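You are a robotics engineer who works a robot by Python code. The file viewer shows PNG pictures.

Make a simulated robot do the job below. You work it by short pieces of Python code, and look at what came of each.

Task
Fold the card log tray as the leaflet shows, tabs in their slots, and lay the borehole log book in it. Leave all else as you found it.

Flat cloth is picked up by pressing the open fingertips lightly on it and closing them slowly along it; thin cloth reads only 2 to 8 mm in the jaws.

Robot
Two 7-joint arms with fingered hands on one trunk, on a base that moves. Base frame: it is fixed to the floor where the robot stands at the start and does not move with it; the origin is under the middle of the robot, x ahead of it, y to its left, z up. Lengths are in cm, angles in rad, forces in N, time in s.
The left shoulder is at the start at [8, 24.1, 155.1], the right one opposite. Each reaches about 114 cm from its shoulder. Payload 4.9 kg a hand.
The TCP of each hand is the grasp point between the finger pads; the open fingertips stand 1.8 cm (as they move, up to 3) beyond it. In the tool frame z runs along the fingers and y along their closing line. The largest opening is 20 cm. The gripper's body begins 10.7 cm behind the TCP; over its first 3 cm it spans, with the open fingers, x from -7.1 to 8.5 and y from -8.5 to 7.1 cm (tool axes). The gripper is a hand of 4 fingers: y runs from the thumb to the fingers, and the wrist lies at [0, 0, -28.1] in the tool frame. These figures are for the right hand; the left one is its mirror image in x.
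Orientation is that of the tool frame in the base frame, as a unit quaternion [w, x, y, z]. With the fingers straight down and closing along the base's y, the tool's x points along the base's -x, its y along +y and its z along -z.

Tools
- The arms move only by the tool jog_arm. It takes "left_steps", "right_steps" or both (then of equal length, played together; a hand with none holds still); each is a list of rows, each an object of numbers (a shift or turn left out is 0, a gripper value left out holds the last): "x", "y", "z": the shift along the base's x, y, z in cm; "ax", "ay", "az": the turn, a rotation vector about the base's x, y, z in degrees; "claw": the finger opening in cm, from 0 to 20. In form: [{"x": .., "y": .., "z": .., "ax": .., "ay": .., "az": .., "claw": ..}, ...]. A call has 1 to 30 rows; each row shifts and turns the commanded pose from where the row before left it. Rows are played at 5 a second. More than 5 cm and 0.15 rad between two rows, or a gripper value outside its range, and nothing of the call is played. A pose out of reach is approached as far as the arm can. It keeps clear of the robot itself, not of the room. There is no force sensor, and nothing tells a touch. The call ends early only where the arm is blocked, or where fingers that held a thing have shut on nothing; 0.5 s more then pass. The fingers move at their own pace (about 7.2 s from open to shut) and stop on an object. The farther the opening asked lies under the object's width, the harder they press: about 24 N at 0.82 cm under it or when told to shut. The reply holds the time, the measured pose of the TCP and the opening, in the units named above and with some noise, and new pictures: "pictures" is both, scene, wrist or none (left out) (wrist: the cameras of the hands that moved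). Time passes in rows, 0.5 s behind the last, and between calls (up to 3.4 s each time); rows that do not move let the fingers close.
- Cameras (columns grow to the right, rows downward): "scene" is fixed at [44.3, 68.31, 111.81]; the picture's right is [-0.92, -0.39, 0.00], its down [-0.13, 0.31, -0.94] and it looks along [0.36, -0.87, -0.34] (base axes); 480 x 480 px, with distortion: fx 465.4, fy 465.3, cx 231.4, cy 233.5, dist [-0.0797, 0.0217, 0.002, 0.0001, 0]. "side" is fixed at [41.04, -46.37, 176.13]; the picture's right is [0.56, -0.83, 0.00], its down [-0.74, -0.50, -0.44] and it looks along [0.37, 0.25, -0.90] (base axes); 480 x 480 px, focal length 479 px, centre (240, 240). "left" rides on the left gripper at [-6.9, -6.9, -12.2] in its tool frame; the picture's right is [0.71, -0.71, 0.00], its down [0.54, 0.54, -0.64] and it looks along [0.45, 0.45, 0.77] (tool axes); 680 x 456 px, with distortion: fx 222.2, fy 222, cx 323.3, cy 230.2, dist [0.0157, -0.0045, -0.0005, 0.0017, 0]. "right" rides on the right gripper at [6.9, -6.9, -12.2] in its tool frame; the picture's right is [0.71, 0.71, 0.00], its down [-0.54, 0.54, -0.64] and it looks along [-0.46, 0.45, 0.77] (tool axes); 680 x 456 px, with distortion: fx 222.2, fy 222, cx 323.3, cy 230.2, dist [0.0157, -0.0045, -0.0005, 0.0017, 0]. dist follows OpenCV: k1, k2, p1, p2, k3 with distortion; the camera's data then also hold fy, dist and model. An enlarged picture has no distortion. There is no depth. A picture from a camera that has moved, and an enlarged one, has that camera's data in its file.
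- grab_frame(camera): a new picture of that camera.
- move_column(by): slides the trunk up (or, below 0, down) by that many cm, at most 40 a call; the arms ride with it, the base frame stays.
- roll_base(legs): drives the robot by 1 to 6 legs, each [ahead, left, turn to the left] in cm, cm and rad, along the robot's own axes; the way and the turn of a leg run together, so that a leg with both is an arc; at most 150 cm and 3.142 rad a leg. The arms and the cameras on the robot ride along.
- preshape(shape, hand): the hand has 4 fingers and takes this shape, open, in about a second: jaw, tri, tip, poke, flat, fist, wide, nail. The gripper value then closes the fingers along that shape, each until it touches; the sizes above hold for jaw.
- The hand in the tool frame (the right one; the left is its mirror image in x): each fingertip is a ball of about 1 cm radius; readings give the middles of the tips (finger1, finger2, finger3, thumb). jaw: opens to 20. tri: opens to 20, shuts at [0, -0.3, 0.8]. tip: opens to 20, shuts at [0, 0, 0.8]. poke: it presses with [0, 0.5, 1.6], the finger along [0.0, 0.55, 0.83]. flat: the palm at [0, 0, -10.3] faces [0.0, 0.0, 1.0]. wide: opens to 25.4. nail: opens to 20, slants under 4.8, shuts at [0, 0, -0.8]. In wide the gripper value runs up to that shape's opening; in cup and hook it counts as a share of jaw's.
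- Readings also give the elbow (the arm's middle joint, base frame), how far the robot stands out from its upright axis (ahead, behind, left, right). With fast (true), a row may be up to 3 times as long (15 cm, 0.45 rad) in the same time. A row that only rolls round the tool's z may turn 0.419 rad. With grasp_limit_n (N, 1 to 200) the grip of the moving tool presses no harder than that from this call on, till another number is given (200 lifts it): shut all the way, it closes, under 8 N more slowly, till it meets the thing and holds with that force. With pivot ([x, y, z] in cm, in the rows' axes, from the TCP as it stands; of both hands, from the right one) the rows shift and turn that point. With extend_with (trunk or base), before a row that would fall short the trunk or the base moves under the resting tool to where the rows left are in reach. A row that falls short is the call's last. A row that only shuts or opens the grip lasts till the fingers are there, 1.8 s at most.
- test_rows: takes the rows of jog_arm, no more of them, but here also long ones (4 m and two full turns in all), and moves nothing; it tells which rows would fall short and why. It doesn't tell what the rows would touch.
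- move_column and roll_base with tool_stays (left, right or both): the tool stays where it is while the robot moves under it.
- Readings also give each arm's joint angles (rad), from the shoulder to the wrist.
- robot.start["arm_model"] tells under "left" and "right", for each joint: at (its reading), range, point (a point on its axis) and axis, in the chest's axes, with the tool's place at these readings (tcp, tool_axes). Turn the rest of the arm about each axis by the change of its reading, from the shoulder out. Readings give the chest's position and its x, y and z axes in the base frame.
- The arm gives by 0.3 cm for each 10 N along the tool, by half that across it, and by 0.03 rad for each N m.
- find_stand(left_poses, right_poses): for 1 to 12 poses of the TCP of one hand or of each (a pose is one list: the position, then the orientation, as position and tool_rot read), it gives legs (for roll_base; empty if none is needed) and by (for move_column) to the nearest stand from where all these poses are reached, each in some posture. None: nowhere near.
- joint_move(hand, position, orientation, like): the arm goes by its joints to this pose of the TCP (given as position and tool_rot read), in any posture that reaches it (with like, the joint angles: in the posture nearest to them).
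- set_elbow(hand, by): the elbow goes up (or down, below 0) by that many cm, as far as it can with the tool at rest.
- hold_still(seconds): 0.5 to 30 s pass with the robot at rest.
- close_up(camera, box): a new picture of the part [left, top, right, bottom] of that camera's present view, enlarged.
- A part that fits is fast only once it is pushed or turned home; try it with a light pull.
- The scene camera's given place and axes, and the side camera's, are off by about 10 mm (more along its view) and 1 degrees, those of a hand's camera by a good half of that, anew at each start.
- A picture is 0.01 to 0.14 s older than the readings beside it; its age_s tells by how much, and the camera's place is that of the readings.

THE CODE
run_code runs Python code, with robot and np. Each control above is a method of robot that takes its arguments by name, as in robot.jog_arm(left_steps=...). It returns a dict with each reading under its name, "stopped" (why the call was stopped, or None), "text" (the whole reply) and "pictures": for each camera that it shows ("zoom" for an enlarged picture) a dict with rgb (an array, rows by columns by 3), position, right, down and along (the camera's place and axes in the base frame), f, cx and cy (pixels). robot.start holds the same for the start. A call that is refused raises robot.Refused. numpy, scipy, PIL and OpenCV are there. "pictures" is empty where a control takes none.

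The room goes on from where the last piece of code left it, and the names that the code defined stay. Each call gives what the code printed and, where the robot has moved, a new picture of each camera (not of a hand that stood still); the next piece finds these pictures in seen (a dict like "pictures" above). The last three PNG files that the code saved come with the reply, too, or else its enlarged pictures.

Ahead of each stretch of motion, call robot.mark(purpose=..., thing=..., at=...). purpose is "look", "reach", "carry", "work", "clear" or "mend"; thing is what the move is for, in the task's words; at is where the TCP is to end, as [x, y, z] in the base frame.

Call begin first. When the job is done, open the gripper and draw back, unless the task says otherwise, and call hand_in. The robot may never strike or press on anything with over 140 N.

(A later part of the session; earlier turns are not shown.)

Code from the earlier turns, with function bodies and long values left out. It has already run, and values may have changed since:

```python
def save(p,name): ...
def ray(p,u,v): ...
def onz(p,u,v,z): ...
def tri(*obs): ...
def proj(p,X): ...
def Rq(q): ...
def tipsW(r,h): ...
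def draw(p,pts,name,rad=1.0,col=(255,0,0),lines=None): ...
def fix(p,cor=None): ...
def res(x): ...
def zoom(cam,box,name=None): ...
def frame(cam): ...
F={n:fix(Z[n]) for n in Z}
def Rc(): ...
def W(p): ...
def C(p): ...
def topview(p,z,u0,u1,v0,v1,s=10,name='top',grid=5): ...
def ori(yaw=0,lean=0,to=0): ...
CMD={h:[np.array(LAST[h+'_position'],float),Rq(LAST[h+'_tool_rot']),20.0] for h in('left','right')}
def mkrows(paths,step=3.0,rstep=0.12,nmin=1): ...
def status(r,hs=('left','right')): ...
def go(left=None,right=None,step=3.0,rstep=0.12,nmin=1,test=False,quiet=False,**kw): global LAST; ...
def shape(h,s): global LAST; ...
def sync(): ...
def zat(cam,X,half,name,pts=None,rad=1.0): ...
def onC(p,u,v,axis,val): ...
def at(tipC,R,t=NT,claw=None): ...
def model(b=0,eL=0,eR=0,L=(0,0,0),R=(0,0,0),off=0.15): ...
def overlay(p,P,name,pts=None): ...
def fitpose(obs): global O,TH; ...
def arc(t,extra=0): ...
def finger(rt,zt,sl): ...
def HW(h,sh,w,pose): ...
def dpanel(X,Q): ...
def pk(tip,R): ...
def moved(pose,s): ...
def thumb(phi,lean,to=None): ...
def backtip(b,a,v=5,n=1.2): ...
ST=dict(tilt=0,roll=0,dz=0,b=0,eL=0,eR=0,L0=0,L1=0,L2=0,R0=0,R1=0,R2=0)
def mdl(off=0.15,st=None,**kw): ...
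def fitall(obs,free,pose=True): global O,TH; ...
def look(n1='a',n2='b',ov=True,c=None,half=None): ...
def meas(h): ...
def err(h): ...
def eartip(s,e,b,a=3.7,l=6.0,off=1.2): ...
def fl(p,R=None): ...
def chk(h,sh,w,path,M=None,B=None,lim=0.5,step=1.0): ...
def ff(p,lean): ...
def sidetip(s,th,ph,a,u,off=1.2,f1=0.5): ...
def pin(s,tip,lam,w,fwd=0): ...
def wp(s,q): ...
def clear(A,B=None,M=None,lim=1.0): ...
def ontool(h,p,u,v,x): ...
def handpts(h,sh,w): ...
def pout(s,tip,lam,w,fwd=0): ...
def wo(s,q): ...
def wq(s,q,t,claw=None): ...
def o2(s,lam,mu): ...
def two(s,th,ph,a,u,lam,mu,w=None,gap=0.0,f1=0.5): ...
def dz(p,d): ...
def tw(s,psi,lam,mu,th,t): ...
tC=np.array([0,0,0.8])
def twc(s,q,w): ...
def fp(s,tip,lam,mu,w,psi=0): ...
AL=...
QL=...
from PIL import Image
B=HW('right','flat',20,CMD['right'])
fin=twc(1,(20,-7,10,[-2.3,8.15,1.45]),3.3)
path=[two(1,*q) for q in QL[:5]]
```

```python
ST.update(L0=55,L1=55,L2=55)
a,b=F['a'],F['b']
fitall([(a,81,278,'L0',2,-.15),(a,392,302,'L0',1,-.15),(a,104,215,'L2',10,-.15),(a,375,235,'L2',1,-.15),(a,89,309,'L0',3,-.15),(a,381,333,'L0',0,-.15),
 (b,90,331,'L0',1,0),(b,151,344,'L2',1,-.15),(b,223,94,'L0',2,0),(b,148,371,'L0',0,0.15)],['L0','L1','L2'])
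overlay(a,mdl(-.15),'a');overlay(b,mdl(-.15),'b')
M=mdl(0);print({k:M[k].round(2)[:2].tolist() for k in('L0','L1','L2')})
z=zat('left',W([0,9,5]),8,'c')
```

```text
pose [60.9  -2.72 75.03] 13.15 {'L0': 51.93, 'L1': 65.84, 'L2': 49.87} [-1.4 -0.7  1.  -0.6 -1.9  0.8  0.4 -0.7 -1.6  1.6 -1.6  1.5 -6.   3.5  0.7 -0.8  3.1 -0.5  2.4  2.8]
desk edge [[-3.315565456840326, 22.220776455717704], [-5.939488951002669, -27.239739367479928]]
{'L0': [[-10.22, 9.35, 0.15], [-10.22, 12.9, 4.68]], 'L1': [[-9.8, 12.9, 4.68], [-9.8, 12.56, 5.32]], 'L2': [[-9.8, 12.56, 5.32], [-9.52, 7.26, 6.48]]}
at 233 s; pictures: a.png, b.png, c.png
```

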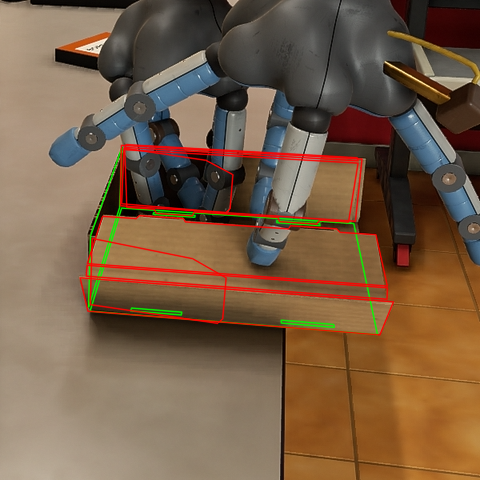

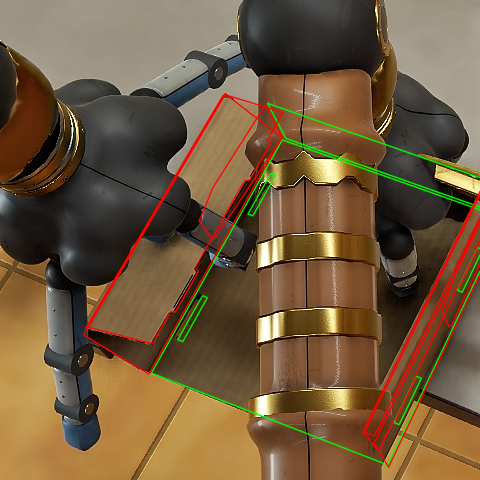

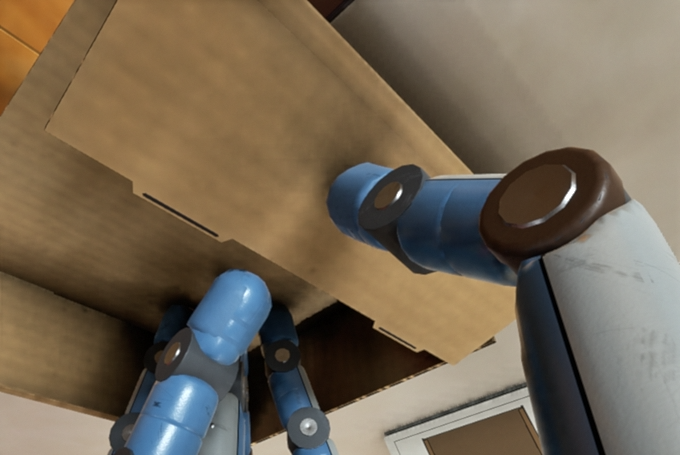

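```python
from scipy.optimize import minimize
# keep the earlier, better supported pose blended with this fit
O=np.array([60.75,-2.71,75.03]);TH=np.radians(12.6)
kk=88**.6/36
def Ecr(t,tm):
    tp=tm-tm**.6/kk
    return .5*kk*(t-tp)**2 if t<=tm else .5*kk*(tm-tp)**2+(t**1.6-tm**1.6)/1.6
def chain(t):
    a=np.radians(np.cumsum(t));P=[np.array([9.35,.15])]
    for l,x in zip((5.75,.73,5.42),a):P.append(P[-1]+l*np.array([np.cos(x),np.sin(x)]))
    return np.array(P)
def dseg(p,a,b):
    t=np.clip((p-a)@(b-a)/((b-a)@(b-a)),0,1);return np.linalg.norm(p-a-t*(b-a)),t*np.linalg.norm(b-a)
def sim(tips,t0,tm):
    t=np.array(t0,float);tm=np.array(tm,float);out=[]
    for f,th in tips:
        def E(x):
            P=chain(x);e=sum(Ecr(a,m) for a,m in zip(x,tm))
            for c,r in((f,1.15),(th,1.15),(np.array([9.05,5.45]),.42)):
                d=min(dseg(c,P[i],P[i+1])[0] for i in range(3));e+=2e4*max(0,r-d)**2
            return e+20*max(0,x[0]-91)**2
        for it in range(6):
            t=minimize(E,t,method='L-BFGS-B',bounds=[(a-1.5,a+1.5) for a in t]).x
        tm=np.maximum(tm,t);P=chain(t)
        out.append((t.copy(),dseg(f,P[2],P[3]),[round(dseg(th,P[i],P[i+1])[0],2) for i in range(3)],P[3]))
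    return out
PW=[([-1.9,13.1,9.7],30,8),([-1.9,10.0,9.6],28,9),([-1.9,7.6,9.0],25,10),([-1.9,6.0,8.0],20,11),([-2,5.5,6.8],14,11),([-2,5.4,5.6],8,11),([-2,5.35,4.4],2,11),([-2,5.35,3.4],-3,11)]
tips=[];idx=[]
for (p,l,m),(p2,l2,m2) in zip(PW,PW[1:]):
    n=int(np.linalg.norm(np.subtract(p2,p))/.12)+1
    for i in range(1,n+1):
        f=(np.array(p)+(np.subtract(p2,p))*i/n)[1:];la=np.radians(l+(l2-l)*i/n)
        tips.append((f,f+5.3*np.array([np.cos(la),-np.sin(la)])))
    idx+= [len(tips)-1-n//2,len(tips)-1]
out=sim(tips,[52,36,24],[88,66,50])
print(chain([52,36,24]).round(2))
for i in idx: print(tips[i][0].round(2),tips[i][1].round(2),out[i][0].round(0),np.round(out[i][1],2),out[i][2],out[i][3].round(2))
for q in QL[3:]: print(sidetip(1,*q[:4]).round(2))
B=HW('right','flat',20,CMD['right'])
print(clear(HW('left','tip',3.3,fp(1,PW[0][0],PW[0][1],PW[0][2],3.3)),B,mdl(L0=52,L1=36,L2=24),1.0))
```

```text
[[ 9.35  0.15]
 [12.89  4.68]
 [12.92  5.41]
 [10.89 10.44]]
[11.55  9.65] [16.19  7.08] [56. 38. 26.] [1.15 3.99] [np.float64(4.2), np.float64(3.91), np.float64(3.91)] [ 9.83 10.31]
[10.   9.6] [14.68  7.11] [61. 42. 30.] [1.15 4.02] [np.float64(3.2), np.float64(2.99), np.float64(2.99)] [8.2  9.81]
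[8.74 9.29] [13.49  6.93] [65. 47. 34.] [1.15 4.08] [np.float64(2.33), np.float64(2.19), np.float64(2.19)] [6.99 9.08]
[7.6 9. ] [12.4   6.76] [67. 51. 38.] [1.15 4.48] [np.float64(1.55), np.float64(1.36), np.float64(1.36)] [6.27 8.34]
[6.8 8.5] [11.7   6.47] [75. 51. 38.] [1.15 4.06] [np.float64(1.15), np.float64(1.15), np.float64(1.31)] [5.18 7.76]
[6. 8.] [10.98  6.19] [85. 51. 37.] [1.15 3.54] [np.float64(1.15), np.float64(1.15), np.float64(1.64)] [3.99 7.11]
[5.73 7.35] [10.8   5.82] [87. 55. 41.] [1.15 3.31] [np.float64(1.15), np.float64(1.15), np.float64(1.8)] [3.67 6.11]
[5.5 6.8] [10.64  5.52] [88. 59. 44.] [1.15 3.23] [np.float64(1.15), np.float64(1.2), np.float64(1.92)] [3.57 5.26]
[5.45 6.15] [10.65  5.16] [88. 64. 49.] [1.15 3.24] [np.float64(1.15), np.float64(1.35), np.float64(2.07)] [3.82 4.3 ]
[5.4 5.6] [10.65  4.86] [88. 66. 54.] [1.15 3.34] [np.float64(1.15), np.float64(1.52), np.float64(2.23)] [4.13 3.59]
[5.37 4.95] [10.65  4.51] [88. 70. 59.] [1.15 3.54] [np.float64(1.15), np.float64(1.77), np.float64(2.43)] [4.56 2.89]
[5.35 4.4 ] [10.65  4.22] [88. 72. 63.] [1.15 3.76] [np.float64(1.14), np.float64(2.0), np.float64(2.62)] [4.93 2.43]
[5.35 3.84] [10.65  3.92] [88. 75. 66.] [1.15 4.05] [np.float64(1.14), np.float64(2.25), np.float64(2.78)] [5.3  2.06]
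[5.35 3.4 ] [10.64  3.68] [88. 76. 69.] [1.15 4.3 ] [np.float64(1.14), np.float64(2.45), np.float64(2.87)] [5.57 1.82]
[-1.9   5.53  7.62]
[-2.    5.45  6.8 ]
[-2.    5.45  5.79]
[-2.    5.36  4.55]
[-2.    5.42  3.43]
L2:f2 0.71
at 233 s; pictures: none, as the robot has not moved
```

```python
path=[fp(1,[-1.9,6.5,10.3],14,10,3.3),fp(1,[-1.9,9.2,12.5],24,9,3.3),fp(1,[-1.9,11.6,12.5],29,8,3.3)]
r=go(left=path+[fp(1,p,l,m,3.3) for p,l,m in PW],test=True)
if 'every row' in r['text']:
    robot.mark(purpose='mend',thing='left inner flap of the card log tray',at=list(map(float,path[-1][0])))
    go(left=path,step=[.7,1.0,1.0],rstep=0.06)
    look(ov=False,c=[0,6,5],half=17)
    overlay(F['b'],mdl(L0=52,L1=36,L2=24),'b');overlay(F['a'],mdl(-.15,L0=52,L1=36,L2=24),'a')
```

```text
15 every row is in reach
left fingertips at the last pose, as now bent (base frame): [[42.9, 1.4, 77.8], [57.7, 2.0, 78.4], [70.9, 7.4, 83.4], [56.7, 7.1, 78.7]]
t 237.0 stopped None
left C [-1.92 14.31 11.77] err [ 0.09  0.01 -0.14] rot err [-0.13  0.15  0.27] w 3.33 q [1.026, 1.323, -2.108, 2.138, 0.913, -0.766, 0.023]
   tipsC [[-16.62, 13.89, 11.18], [-1.91, 11.53, 12.42], [12.3, 16.06, 14.58], [-1.84, 16.18, 9.81]] tool [[-14.65, 0.01, -1.33], [-0.11, 2.75, 0.78], [14.55, -0.08, -1.29], [-0.02, -2.58, 0.81]]
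right C [ 4.91 -3.61  3.36] err [ 0.02 -0.11  1.16] rot err [-0.33 -0.09  0.23] w 0.0 q [0.349, 0.546, -0.991, 1.497, 0.454, -1.791, -1.89]
   tipsC [[2.01, -5.74, 1.42], [2.61, -1.07, 1.44], [7.28, -0.96, 1.42], [2.97, -1.63, 4.44]] tool [[3.56, 0.51, 1.95], [-0.13, 3.44, 1.9], [-3.55, 0.25, 1.93], [0.01, 2.77, -1.09]]
at 237 s; pictures: scene, left, side, b.png, a.png
```

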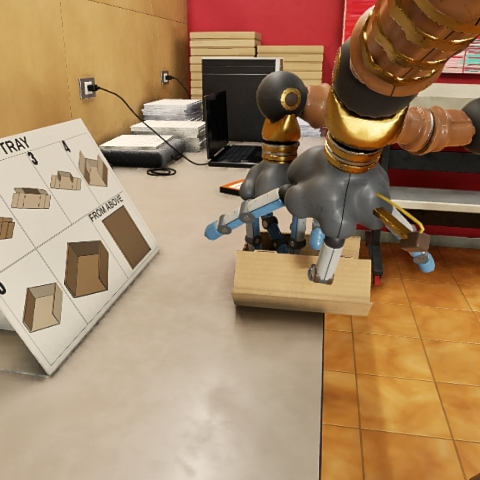

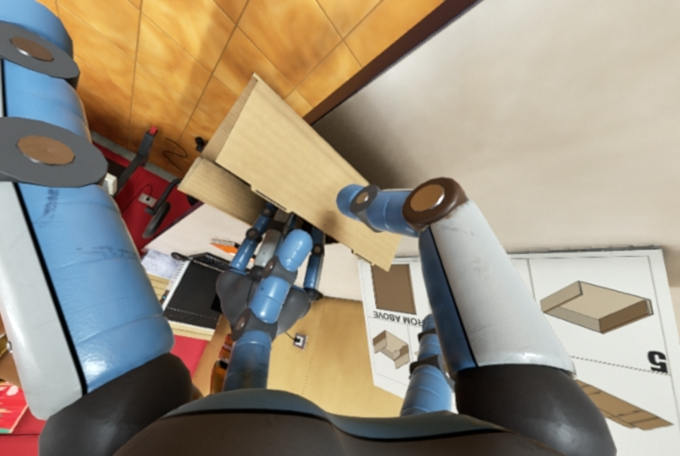

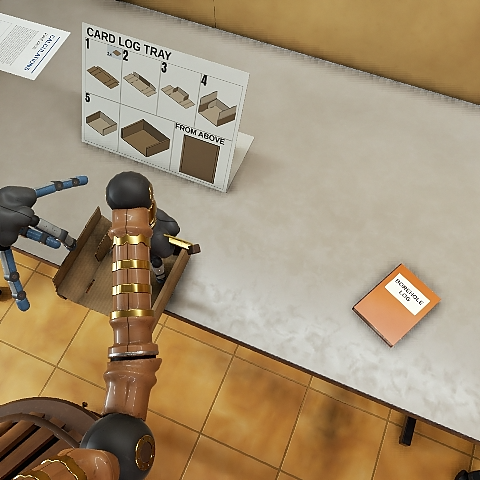

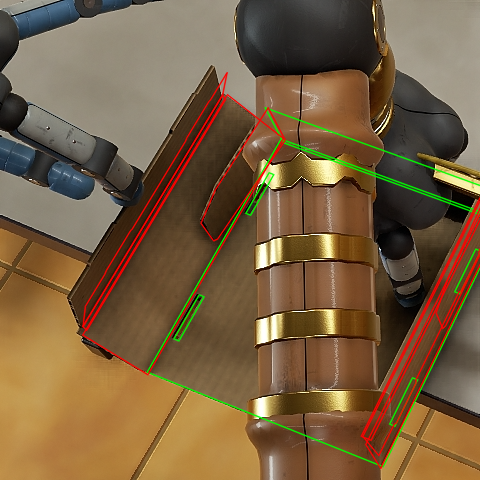

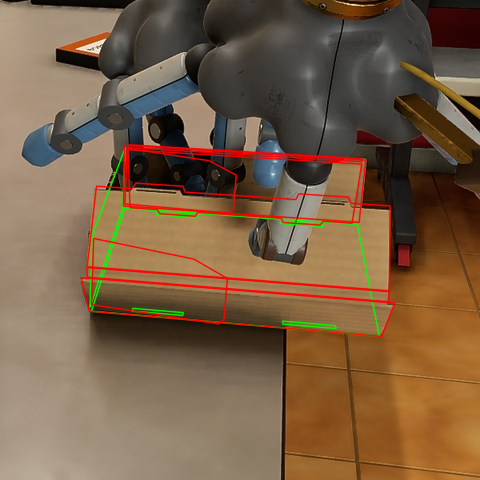

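```python
a,b=F['a'],F['b']
fitall([(a,81,279,'L0',2,-.15),(a,393,303,'L0',1,-.15),(a,93,189,'L2',10,-.15),(a,390,209,'L2',1,-.15),
 (b,84,331,'L0',1,0),(b,68,297,'L2',1,0),(b,212,65,'L2',10,0),(b,223,94,'L0',2,0)],['L0','L1','L2'],pose=False)
t0=[ST['L0'],ST['L1'],ST['L2']];print(chain(t0).round(2))
PW=[([-1.9,13.3,12.2],34,7),([-1.9,14.2,9.9],42,6),([-1.9,11.6,9.6],36,8),([-1.9,9.6,9.4],29,9),([-1.9,7.8,8.9],26,10),([-1.9,6.05,8.0],21,11),([-2,5.5,6.8],14,11),([-2,5.4,5.6],8,11),([-2,5.35,4.4],2,11),([-2,5.4,3.4],-3,11)]
tips=[];idx=[];ps=[]
for (p,l,m),(p2,l2,m2) in zip(PW,PW[1:]):
    n=int(np.linalg.norm(np.subtract(p2,p))/.12)+1
    for i in range(1,n+1):
        f3=(np.array(p)+(np.subtract(p2,p))*i/n);f=f3[1:];la=np.radians(l+(l2-l)*i/n)
        tips.append((f,f+5.3*np.array([np.cos(la),-np.sin(la)])));ps.append(fp(1,f3,np.degrees(la),m2,3.3))
    idx+= [len(tips)-1-n//2,len(tips)-1]
out=sim(tips,t0,[85,56,46])
for i in idx:
    t=out[i][0]
    print(tips[i][0].round(2),t.round(0),np.round(out[i][1],2),np.array(out[i][2]),clear(HW('left','tip',3.3,ps[i]),B,{k:v for k,v in mdl(0,L0=t[0],L1=t[1],L2=t[2]).items()},0.3))
r=go(left=[fp(1,p,l,m,3.3) for p,l,m in PW],test=True)
```

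```text
pose [60.75 -2.71 75.03] 12.6 {'L0': 51.35, 'L1': 29.52, 'L2': 21.47} [-0.6 -0.9  1.3  0.7  0.6 -0.2  1.7 -0.  -3.1  3.4  0.3  1.2 -0.8 -0.1  2.4  0.3]
desk edge [[-3.3915415746112845, 22.143033935500636], [-5.537222140589526, -27.34053560943805]]
[[ 9.35  0.15]
 [12.94  4.64]
 [13.06  5.36]
 [11.9  10.66]]
[13.77 11.  ] [50. 29. 22.] [1.54 5.42] [5.82 5.33 5.08] 
[14.2  9.9] [50. 29. 22.] [1.77 4.41] [5.39 5.05 5.04] 
[12.9   9.75] [53. 30. 23.] [1.15 4.15] [4.51 4.2  4.2 ] L2:f2 -0.07
[11.6  9.6] [58. 34. 26.] [1.15 3.72] [3.8  3.62 3.62] L2:f2 -0.07
[10.54  9.49] [63. 37. 29.] [1.15 3.57] [3.35 3.24 3.24] L2:f2 -0.07
[9.6 9.4] [66. 40. 31.] [1.15 3.61] [2.93 2.85 2.85] L2:f2 -0.07
[8.7  9.15] [69. 44. 34.] [1.15 3.66] [2.31 2.29 2.32] L2:f2 -0.07
[7.8 8.9] [70. 47. 38.] [1.15 3.97] [1.64 1.61 1.67] L2:f2 -0.07
[6.87 8.42] [76. 49. 40.] [1.15 3.88] [1.15 1.15 1.4 ] L0:th -0.07, L1:th -0.07, L2:f2 -0.07, L2:th 0.20
[6.05 8.  ] [85. 49. 39.] [1.15 3.5 ] [1.15 1.15 1.66] L0:th -0.06, L1:th -0.06, L2:f2 -0.07
[5.78 7.4 ] [87. 53. 42.] [1.15 3.32] [1.15 1.15 1.79] L0:th -0.06, L1:th -0.06, L2:f2 -0.07
[5.5 6.8] [88. 57. 46.] [1.15 3.24] [1.15 1.2  1.91] L0:th -0.06, L1:th 0.00, L2:f2 -0.07
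[5.45 6.15] [88. 63. 50.] [1.15 3.25] [1.15 1.35 2.07] L0:th -0.06, L1:th 0.15, L2:f2 -0.07
[5.4 5.6] [88. 66. 54.] [1.15 3.34] [1.15 1.52 2.23] L0:th -0.06, L2:f2 -0.07
[5.37 4.95] [88. 70. 59.] [1.15 3.54] [1.15 1.77 2.43] L0:th -0.06, L2:f2 -0.07
[5.35 4.4 ] [88. 72. 63.] [1.15 3.76] [1.14 2.   2.62] L0:th -0.05, L2:f2 -0.07
[5.38 3.84] [87. 75. 67.] [1.15 4.06] [1.14 2.24 2.77] L0:th -0.05, L2:f2 -0.07
[5.4 3.4] [87. 76. 69.] [1.15 4.33] [1.14 2.44 2.85] L0:th -0.05, L2:f2 -0.07
13 every row is in reach
left fingertips at the last pose, as now bent (base frame): [[42.8, 1.4, 77.8], [57.7, 2.0, 78.4], [70.8, 7.5, 83.4], [56.6, 7.1, 78.7]]
at 237 s; pictures: scene, side
```

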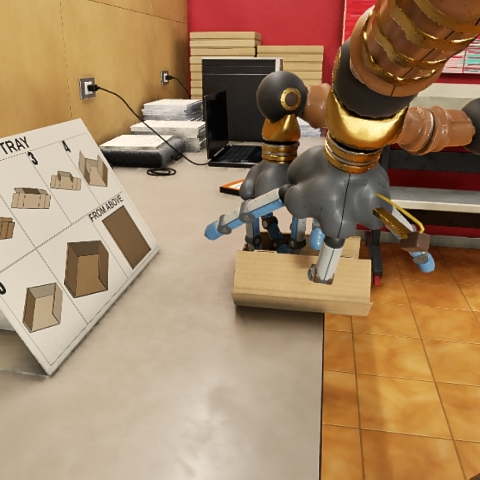

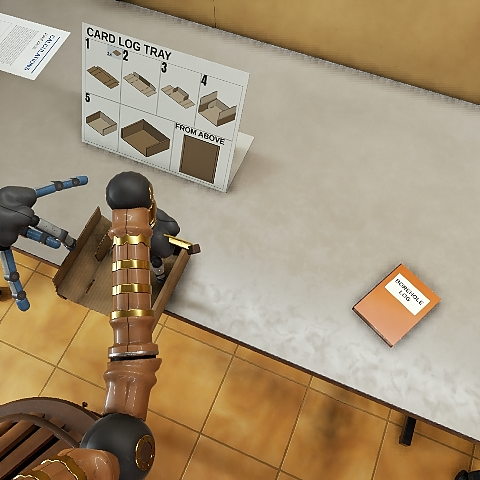

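```python
path=[fp(1,p,l,m,3.3) for p,l,m in PW[:7]]
robot.mark(purpose='work',thing='left inner flap of the card log tray',at=list(map(float,path[-1][0])))
go(left=path,step=[1,1,.8,.7,.6,.45,.45],rstep=0.06)
look(ov=False,c=[0,6,5],half=17)
overlay(F['b'],mdl(L0=88,L1=57,L2=46),'b');overlay(F['a'],mdl(-.15,L0=88,L1=57,L2=46),'a')
```

```text
t 242.3 stopped None
left C [-2.01  8.11  6.82] err [ 0.14 -0.15 -0.1 ] rot err [0.09 0.01 0.36] w 3.41 q [0.738, 1.192, -2.033, 2.012, 0.782, -1.136, 0.18]
   tipsC [[-16.64, 7.65, 5.38], [-1.81, 5.42, 6.65], [12.02, 9.25, 10.72], [-1.89, 10.43, 5.42]] tool [[-14.65, 0.01, -1.33], [0.02, 2.58, 0.83], [14.55, -0.08, -1.29], [-0.02, -2.58, 0.81]]
right C [ 4.9  -3.68  3.26] err [ 0.   -0.17  1.06] rot err [ 0.06 -0.22  0.23] w 0.0 q [0.354, 0.543, -0.99, 1.501, 0.456, -1.789, -1.892]
   tipsC [[2.31, -5.69, 1.36], [2.86, -1.2, 1.41], [6.94, -1.13, 1.35], [3.03, -1.94, 4.28]] tool [[3.26, 0.37, 1.89], [-0.26, 3.2, 1.84], [-3.24, 0.4, 1.92], [0.12, 2.55, -1.03]]
at 242 s; pictures: scene, left, side, b.png, a.png
```

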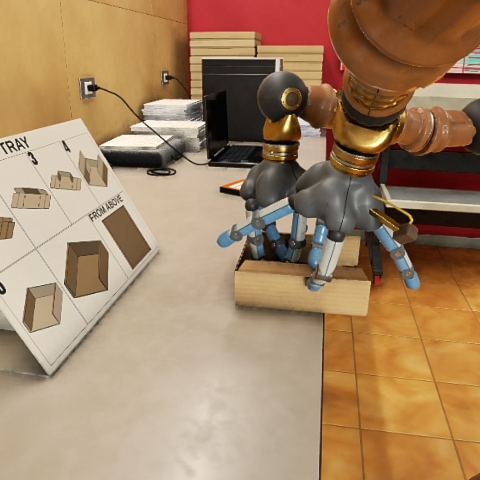

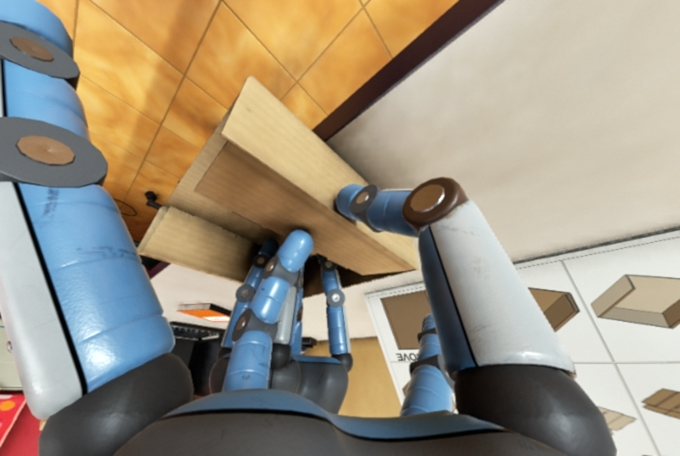

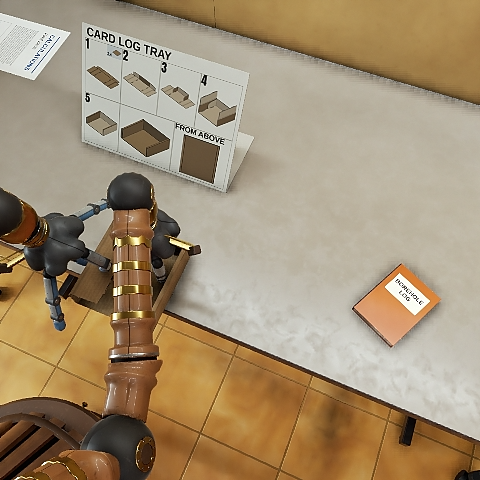

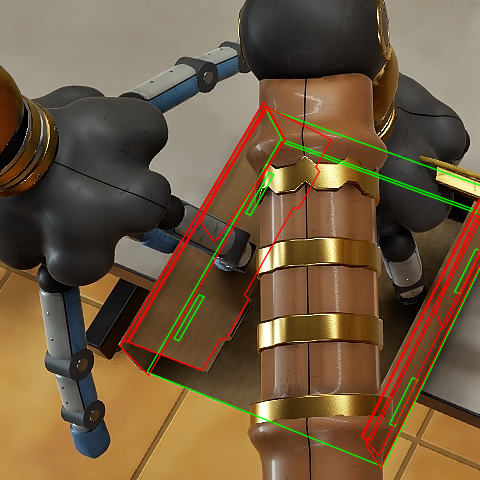

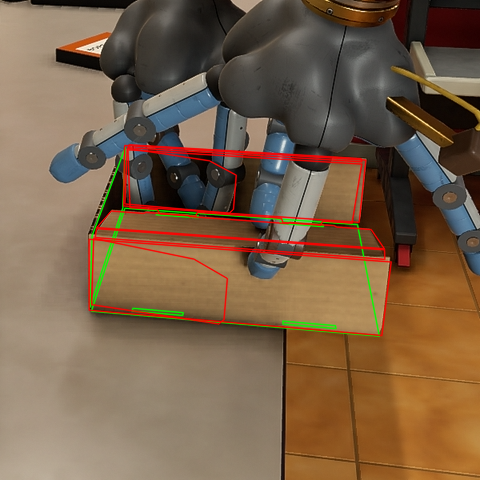

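```python
fin=twc(1,(20,-6.5,10,[-2.3,8.2,1.7]),3.3)
path=[fp(1,p,l,m,3.3) for p,l,m in PW[7:]]+[fin]
Mx={k:v for k,v in mdl(0).items() if k in('back','R0','R1','R2','base')}
chk('left','tip',3.3,path,Mx,B,0.8)
robot.mark(purpose='work',thing='left inner flap of the card log tray',at=list(map(float,path[-1][0])))
go(left=path,step=.4,rstep=0.06)
look(ov=False,c=[0,6,4],half=17)
overlay(F['b'],mdl(L0=88,L1=80,L2=78),'b')
z=zat('left',W([-3,8,2]),8,'c')
```

```text
[-2.25  8.04  3.71] other:body 0.51
   [-2.34  8.08  3.1 ] other:body 0.21
   [-2.44  8.11  2.48] desk:f2 0.50, desk:th 0.76, other:body 0.03, base:f2 0.20
t 245.6 stopped None
left C [-2.37  7.92  2.48] err [ 0.07 -0.19 -0.  ] rot err [-0.31 -0.19  0.03] w 3.28 q [0.487, 1.131, -1.976, 1.798, 0.869, -1.449, 0.497]
   tipsC [[-16.15, 3.04, 0.82], [-1.33, 5.59, 1.57], [10.83, 12.55, 6.69], [-3.12, 10.42, 1.79]] tool [[-14.65, 0.01, -1.33], [0.02, 2.58, 0.83], [14.55, -0.08, -1.29], [-0.02, -2.58, 0.81]]
right C [ 4.87 -3.66  3.28] err [-0.03 -0.16  1.08] rot err [0.08 0.14 0.07] w 0.0 q [0.349, 0.545, -0.988, 1.496, 0.459, -1.792, -1.887]
   tipsC [[1.86, -5.68, 1.36], [2.67, -1.09, 1.32], [7.07, -1.08, 1.35], [3.09, -1.67, 4.22]] tool [[3.56, 0.64, 1.92], [-0.21, 3.37, 1.97], [-3.38, 0.31, 1.93], [-0.11, 2.67, -0.93]]
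at 246 s; pictures: scene, left, side, a.png, b.png, c.png
```

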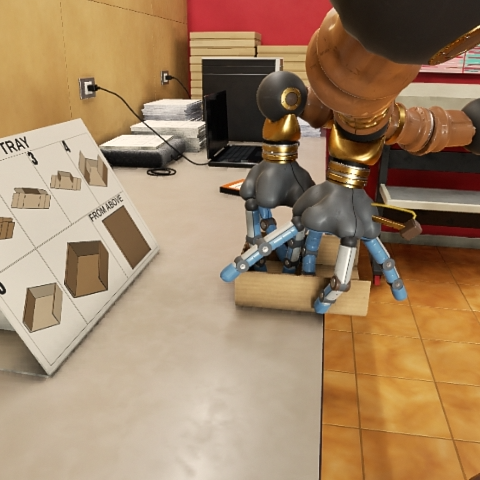

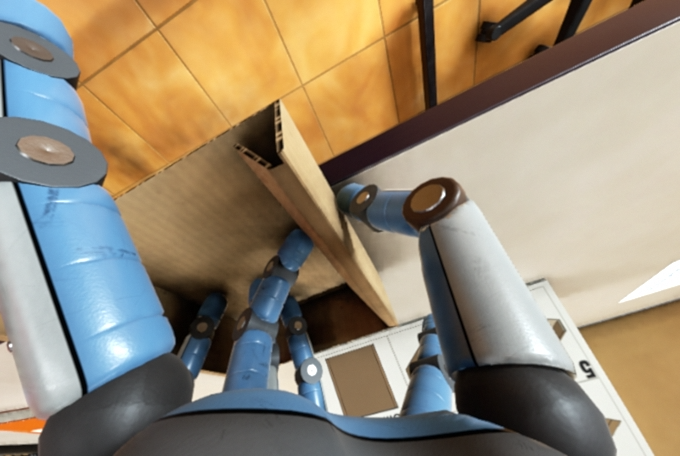

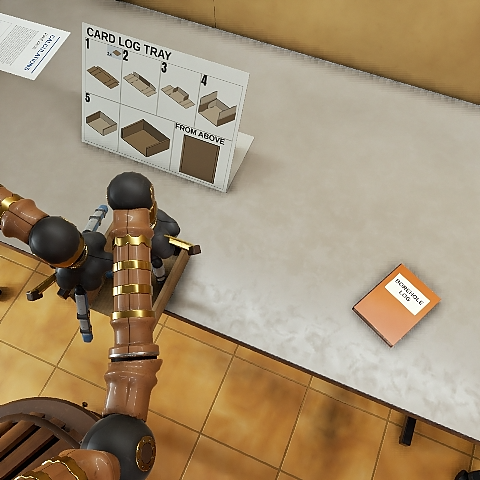

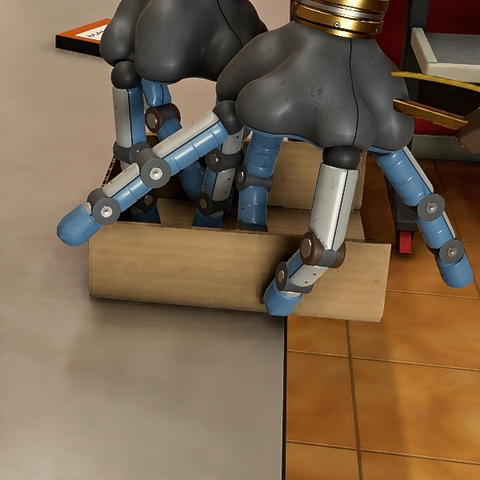

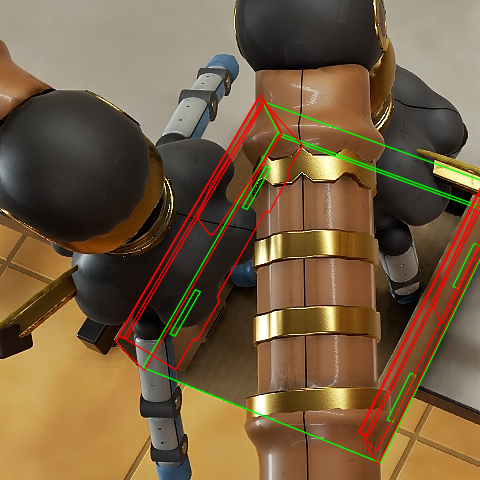

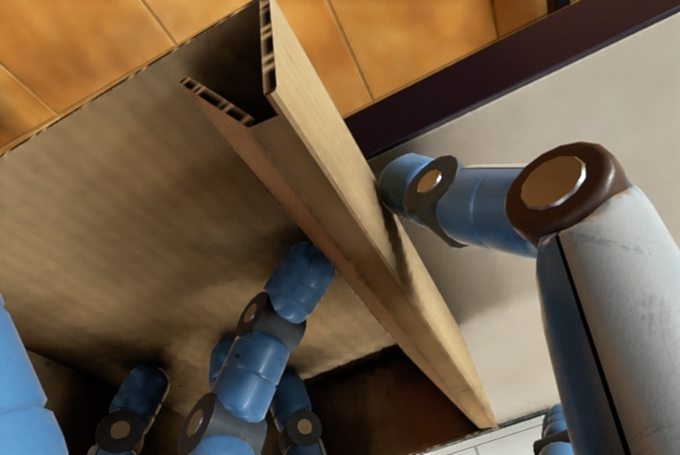

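```python
path=[twc(1,(20,-6,10,[-2.3,8.5,1.75]),0),twc(1,(20,-2,10,[-2.3,8.95,1.85]),0),None,twc(1,(20,3,10,[-2.3,9.1,1.85]),0),twc(1,(20,9,10,[-2.3,9.3,1.85]),0)]
robot.mark(purpose='work',thing='left tabs of the card log tray into their slots',at=list(map(float,path[-1][0])))
go(left=path,step=.15,rstep=0.035,nmin=[2,4,3,1,1])
look(ov=False,c=[0,6,4],half=17)
z=zat('left',W([-3,8.6,2]),8,'c')
```

```text
t 249.4 stopped None
left C [-2.31  9.28  2.41] err [ 0.13 -0.15 -0.22] rot err [-0.06  0.08  0.08] w 2.61 q [0.728, 1.096, -2.03, 1.923, 0.763, -1.211, 0.443]
   tipsC [[-12.97, 4.99, 0.6], [-1.8, 7.41, 2.14], [8.42, 13.39, 3.0], [-2.77, 10.7, 1.62]] tool [[-11.62, -0.04, 0.59], [-0.23, 1.83, 0.64], [11.49, -0.02, 0.64], [0.01, -1.62, 0.47]]
right C [ 4.92 -3.48  3.12] err [0.03 0.03 0.92] rot err [ 0.23 -0.41  0.43] w 19.54 q [0.354, 0.541, -0.99, 1.503, 0.456, -1.787, -1.892]
   tipsC [[2.41, -4.97, 1.29], [2.64, -0.95, 1.34], [6.89, -0.89, 1.29], [3.01, -1.55, 4.18]] tool [[2.85, 0.7, 1.81], [-0.13, 3.4, 1.77], [-3.2, 0.47, 1.85], [0.01, 2.71, -1.07]]
at 249 s; pictures: scene, right, left, side, a.png, b.png, c.png
```

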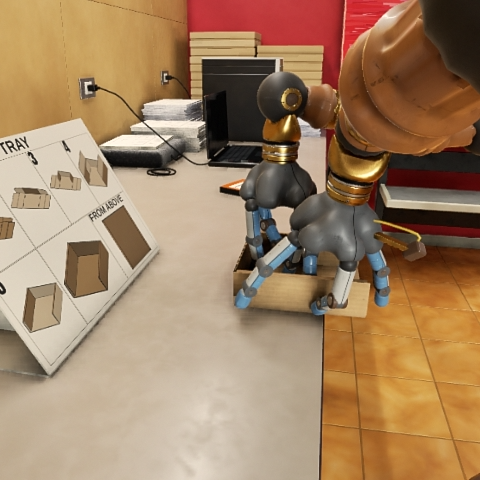

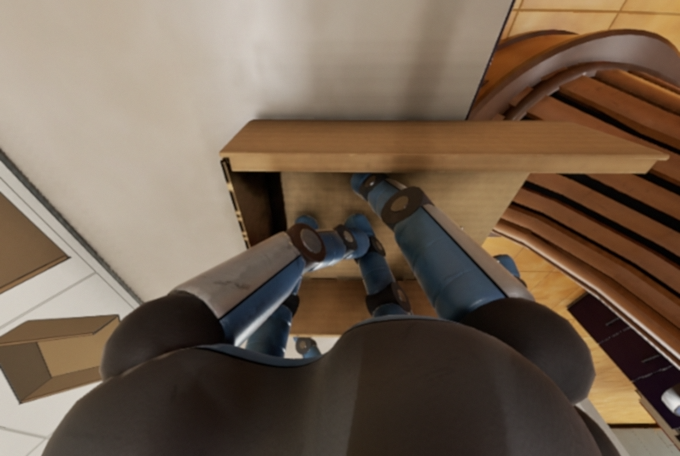

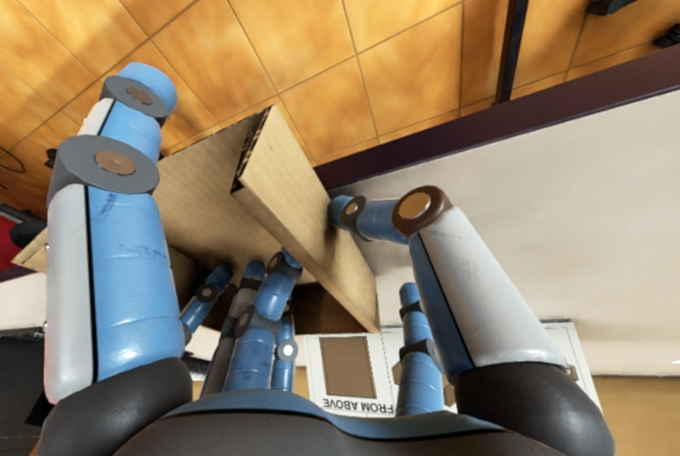

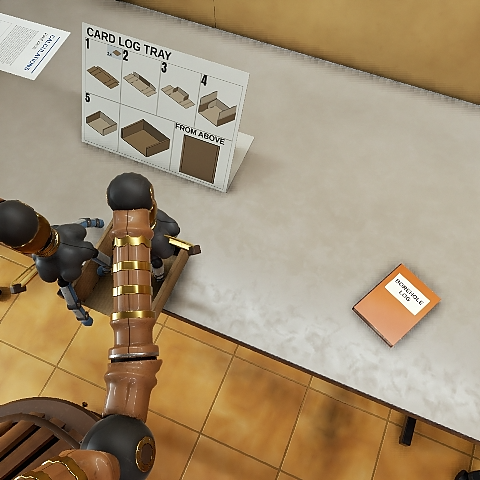

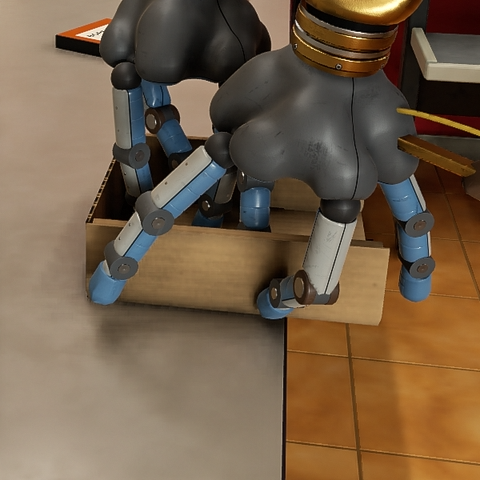

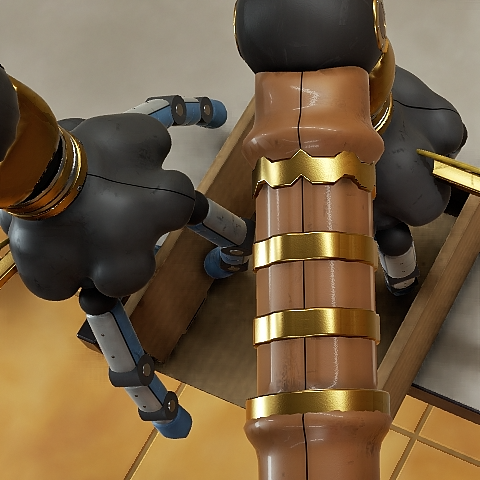

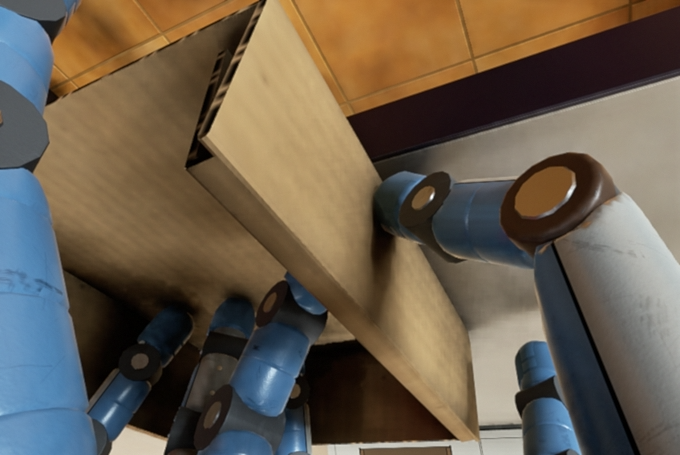

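```python
z=zat('side',W([-6,8.6,1.5]),7,'a')
z2=zat('side',W([-6,8.6,1.5]),7,'b');overlay(z2,mdl(-.15,L0=84,L1=92,L2=88),'b')
z3=zat('right',W([0,8.6,1]),9,'c')
```

```text
at 249 s; pictures: a.png, b.png, c.png
```

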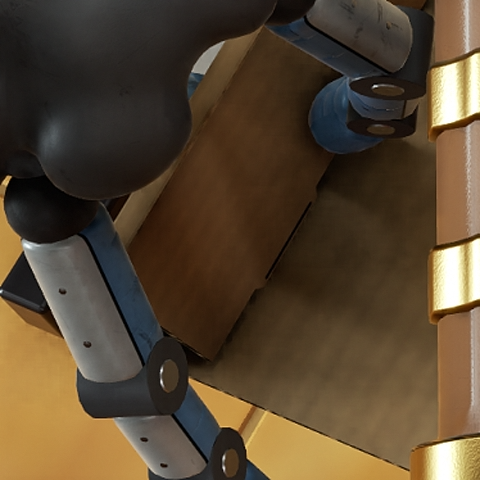

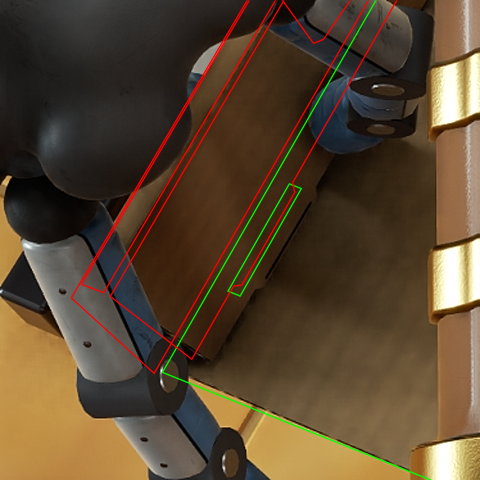

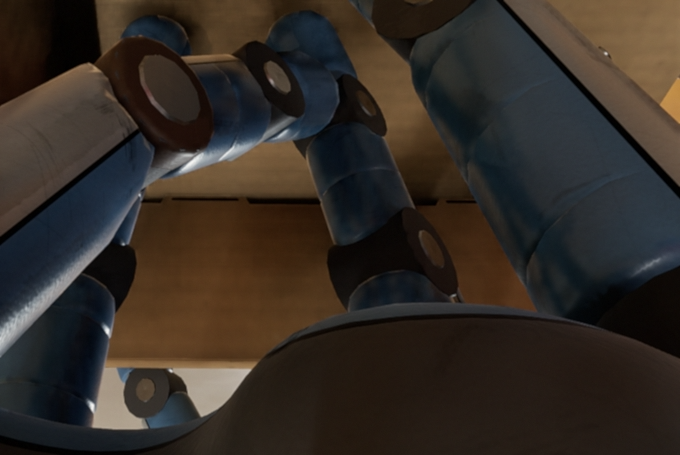

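```python
path=[twc(1,(27,11,10,[-2.3,9.55,1.85]),0),twc(1,(33,13,10,[-2.3,9.8,1.85]),0)]
robot.mark(purpose='work',thing='left tabs of the card log tray into their slots',at=list(map(float,path[-1][0])))
go(left=path,step=.15,rstep=0.035)
z=zat('side',W([-6,8.6,1.5]),7,'a')
z2=zat('side',W([-6,8.6,1.5]),7,'b');overlay(z2,mdl(-.15,L0=84,L1=92,L2=88),'b')
z3=zat('right',W([0,8.6,1]),9,'c')
```

```text
t 251.5 stopped None
left C [-2.43  9.67  2.38] err [ 0.01 -0.3  -0.24] rot err [0.37 0.11 0.04] w 2.23 q [0.826, 1.028, -2.019, 1.943, 0.719, -1.189, 0.593]
   tipsC [[-11.94, 3.03, 1.55], [-1.76, 8.33, 2.35], [7.16, 16.03, 2.01], [-3.04, 10.69, 1.57]] tool [[-11.62, -0.04, 0.59], [-0.21, 1.42, 0.43], [11.49, -0.02, 0.64], [0.05, -1.36, 0.46]]
right C [ 4.92 -3.62  3.15] err [ 0.02 -0.12  0.95] rot err [ 0.2  -0.3   0.07] w 0.0 q [0.353, 0.541, -0.99, 1.501, 0.456, -1.787, -1.89]
   tipsC [[2.32, -5.49, 1.27], [2.75, -1.27, 1.38], [7.04, -1.06, 1.15], [3.02, -1.69, 4.22]] tool [[3.18, 0.47, 1.86], [-0.07, 3.2, 1.77], [-3.29, 0.36, 2.02], [0.01, 2.71, -1.07]]
at 252 s; pictures: scene, right, left, side, a.png, b.png, c.png
```

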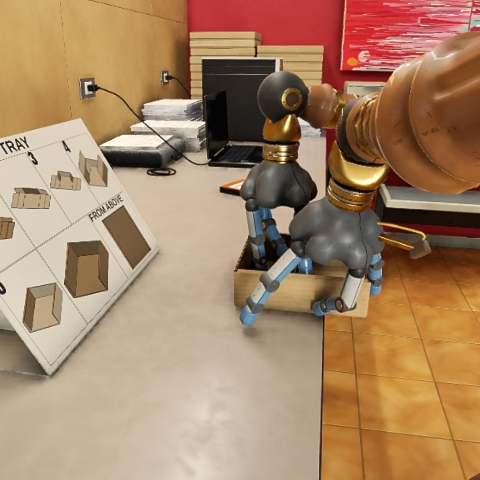

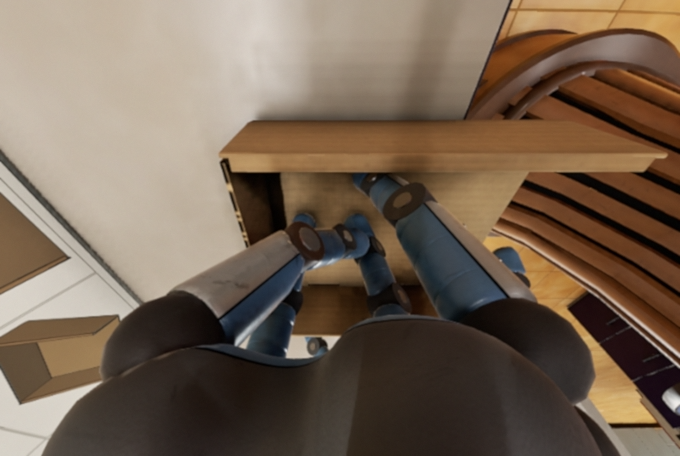

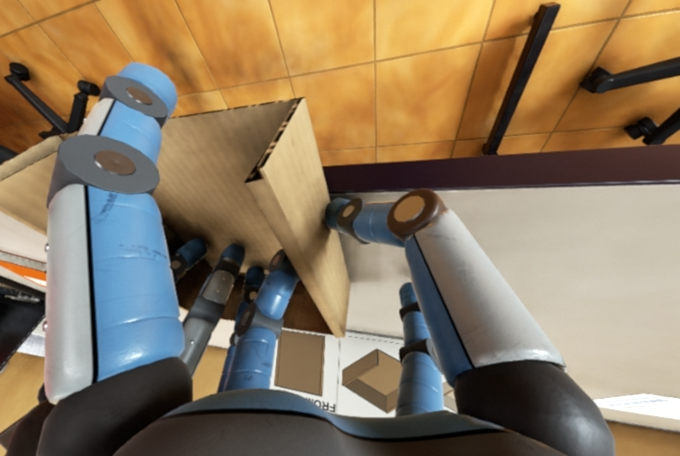

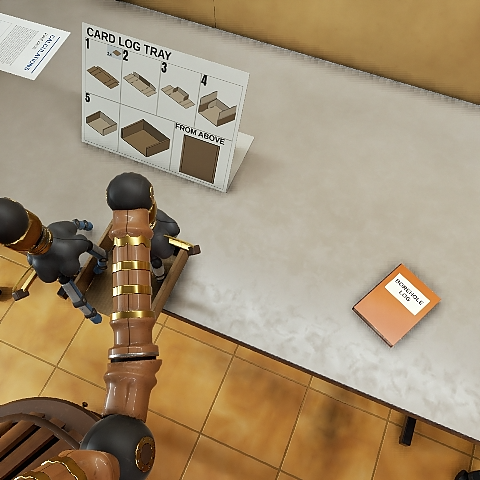

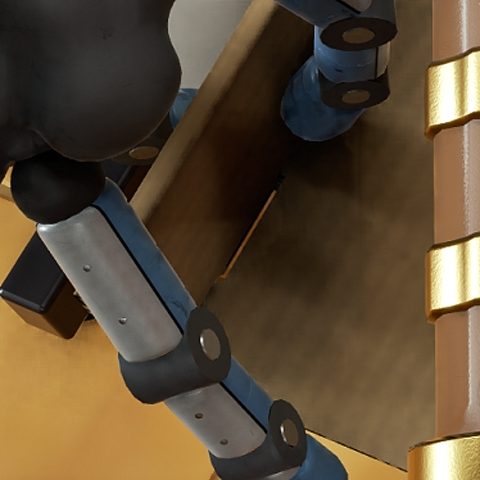

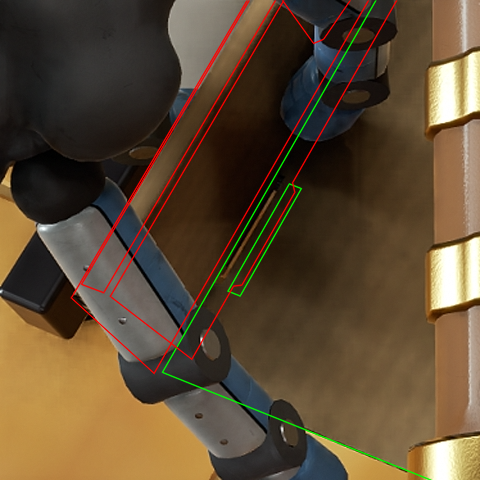

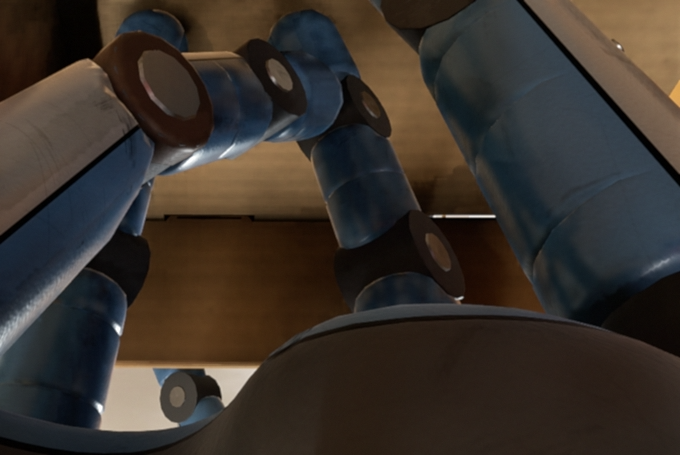

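```python
def bright(z,name,g=0.55):
    a=(255*(z['rgb']/255.)**g).astype(np.uint8);Image.fromarray(a).save(name+'.png')
z=zat('right',W([5.5,8.9,0.5]),2.6,'a');bright(z,'a')
z=zat('right',W([-5.5,8.9,0.5]),2.6,'b');bright(z,'b')
z=zat('side',W([-5.5,8.9,0.5]),4,'c');bright(z,'c')
```

```text
at 252 s; pictures: a.png, b.png, c.png
```

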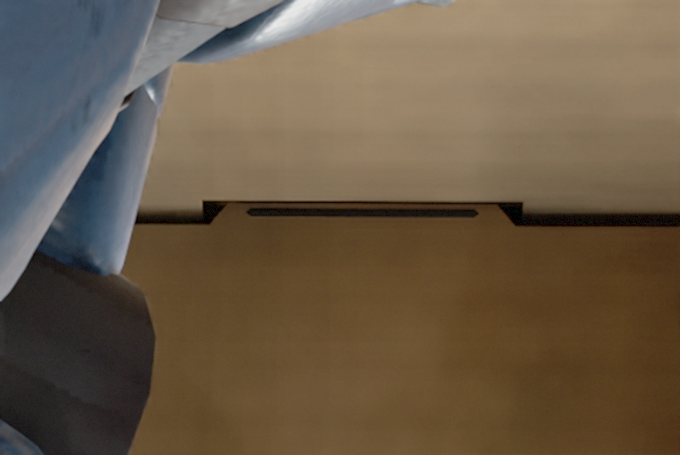

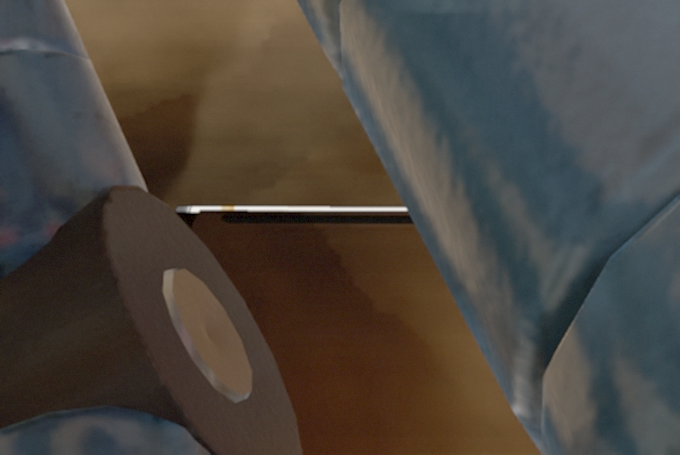

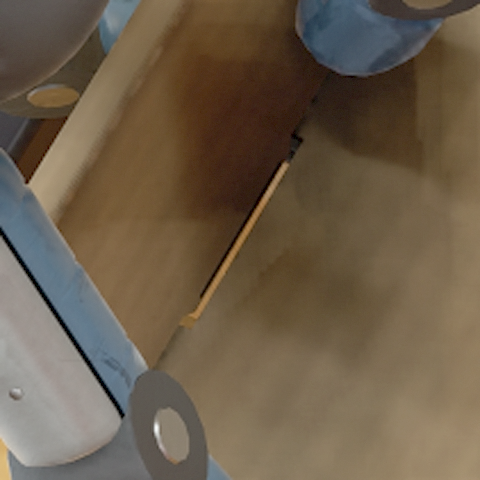

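```python
path=[twc(1,(29,7,10,[-2.3,9.4,1.75]),0),twc(1,(22,3,9,[-2.3,9.2,1.85]),3.2)]
robot.mark(purpose='work',thing='left tabs of the card log tray into their slots',at=list(map(float,path[-1][0])))
go(left=path,step=.2,rstep=0.04,nmin=[3,5])
z=zat('right',W([5.5,8.9,0.5]),2.6,'a');bright(z,'a')
z=zat('side',W([-5.5,8.9,0.5]),5,'c');bright(z,'c')
```

```text
t 254.1 stopped None
left C [-2.36  9.02  2.56] err [ 0.07 -0.22 -0.08] rot err [-0.2  -0.01  0.2 ] w 3.22 q [0.653, 1.096, -1.995, 1.881, 0.81, -1.319, 0.478]
   tipsC [[-15.28, 3.64, 1.6], [-1.31, 6.81, 2.1], [10.2, 14.4, 4.96], [-3.14, 11.16, 1.59]] tool [[-14.01, 0.03, -0.79], [0.05, 2.38, 0.74], [13.85, 0.0, -0.69], [-0.01, -2.37, 0.72]]
right C [ 5.04 -3.69  3.19] err [ 0.14 -0.19  0.99] rot err [0.69 0.08 0.33] w 19.53 q [0.353, 0.543, -0.984, 1.494, 0.468, -1.785, -1.897]
   tipsC [[2.34, -5.74, 1.32], [2.8, -1.21, 1.31], [7.07, -1.14, 1.26], [3.32, -1.9, 4.0]] tool [[3.38, 0.4, 1.85], [-0.12, 3.32, 1.91], [-3.22, 0.38, 1.96], [-0.03, 2.49, -0.79]]
at 254 s; pictures: scene, right, left, side, a.png, c.png
```

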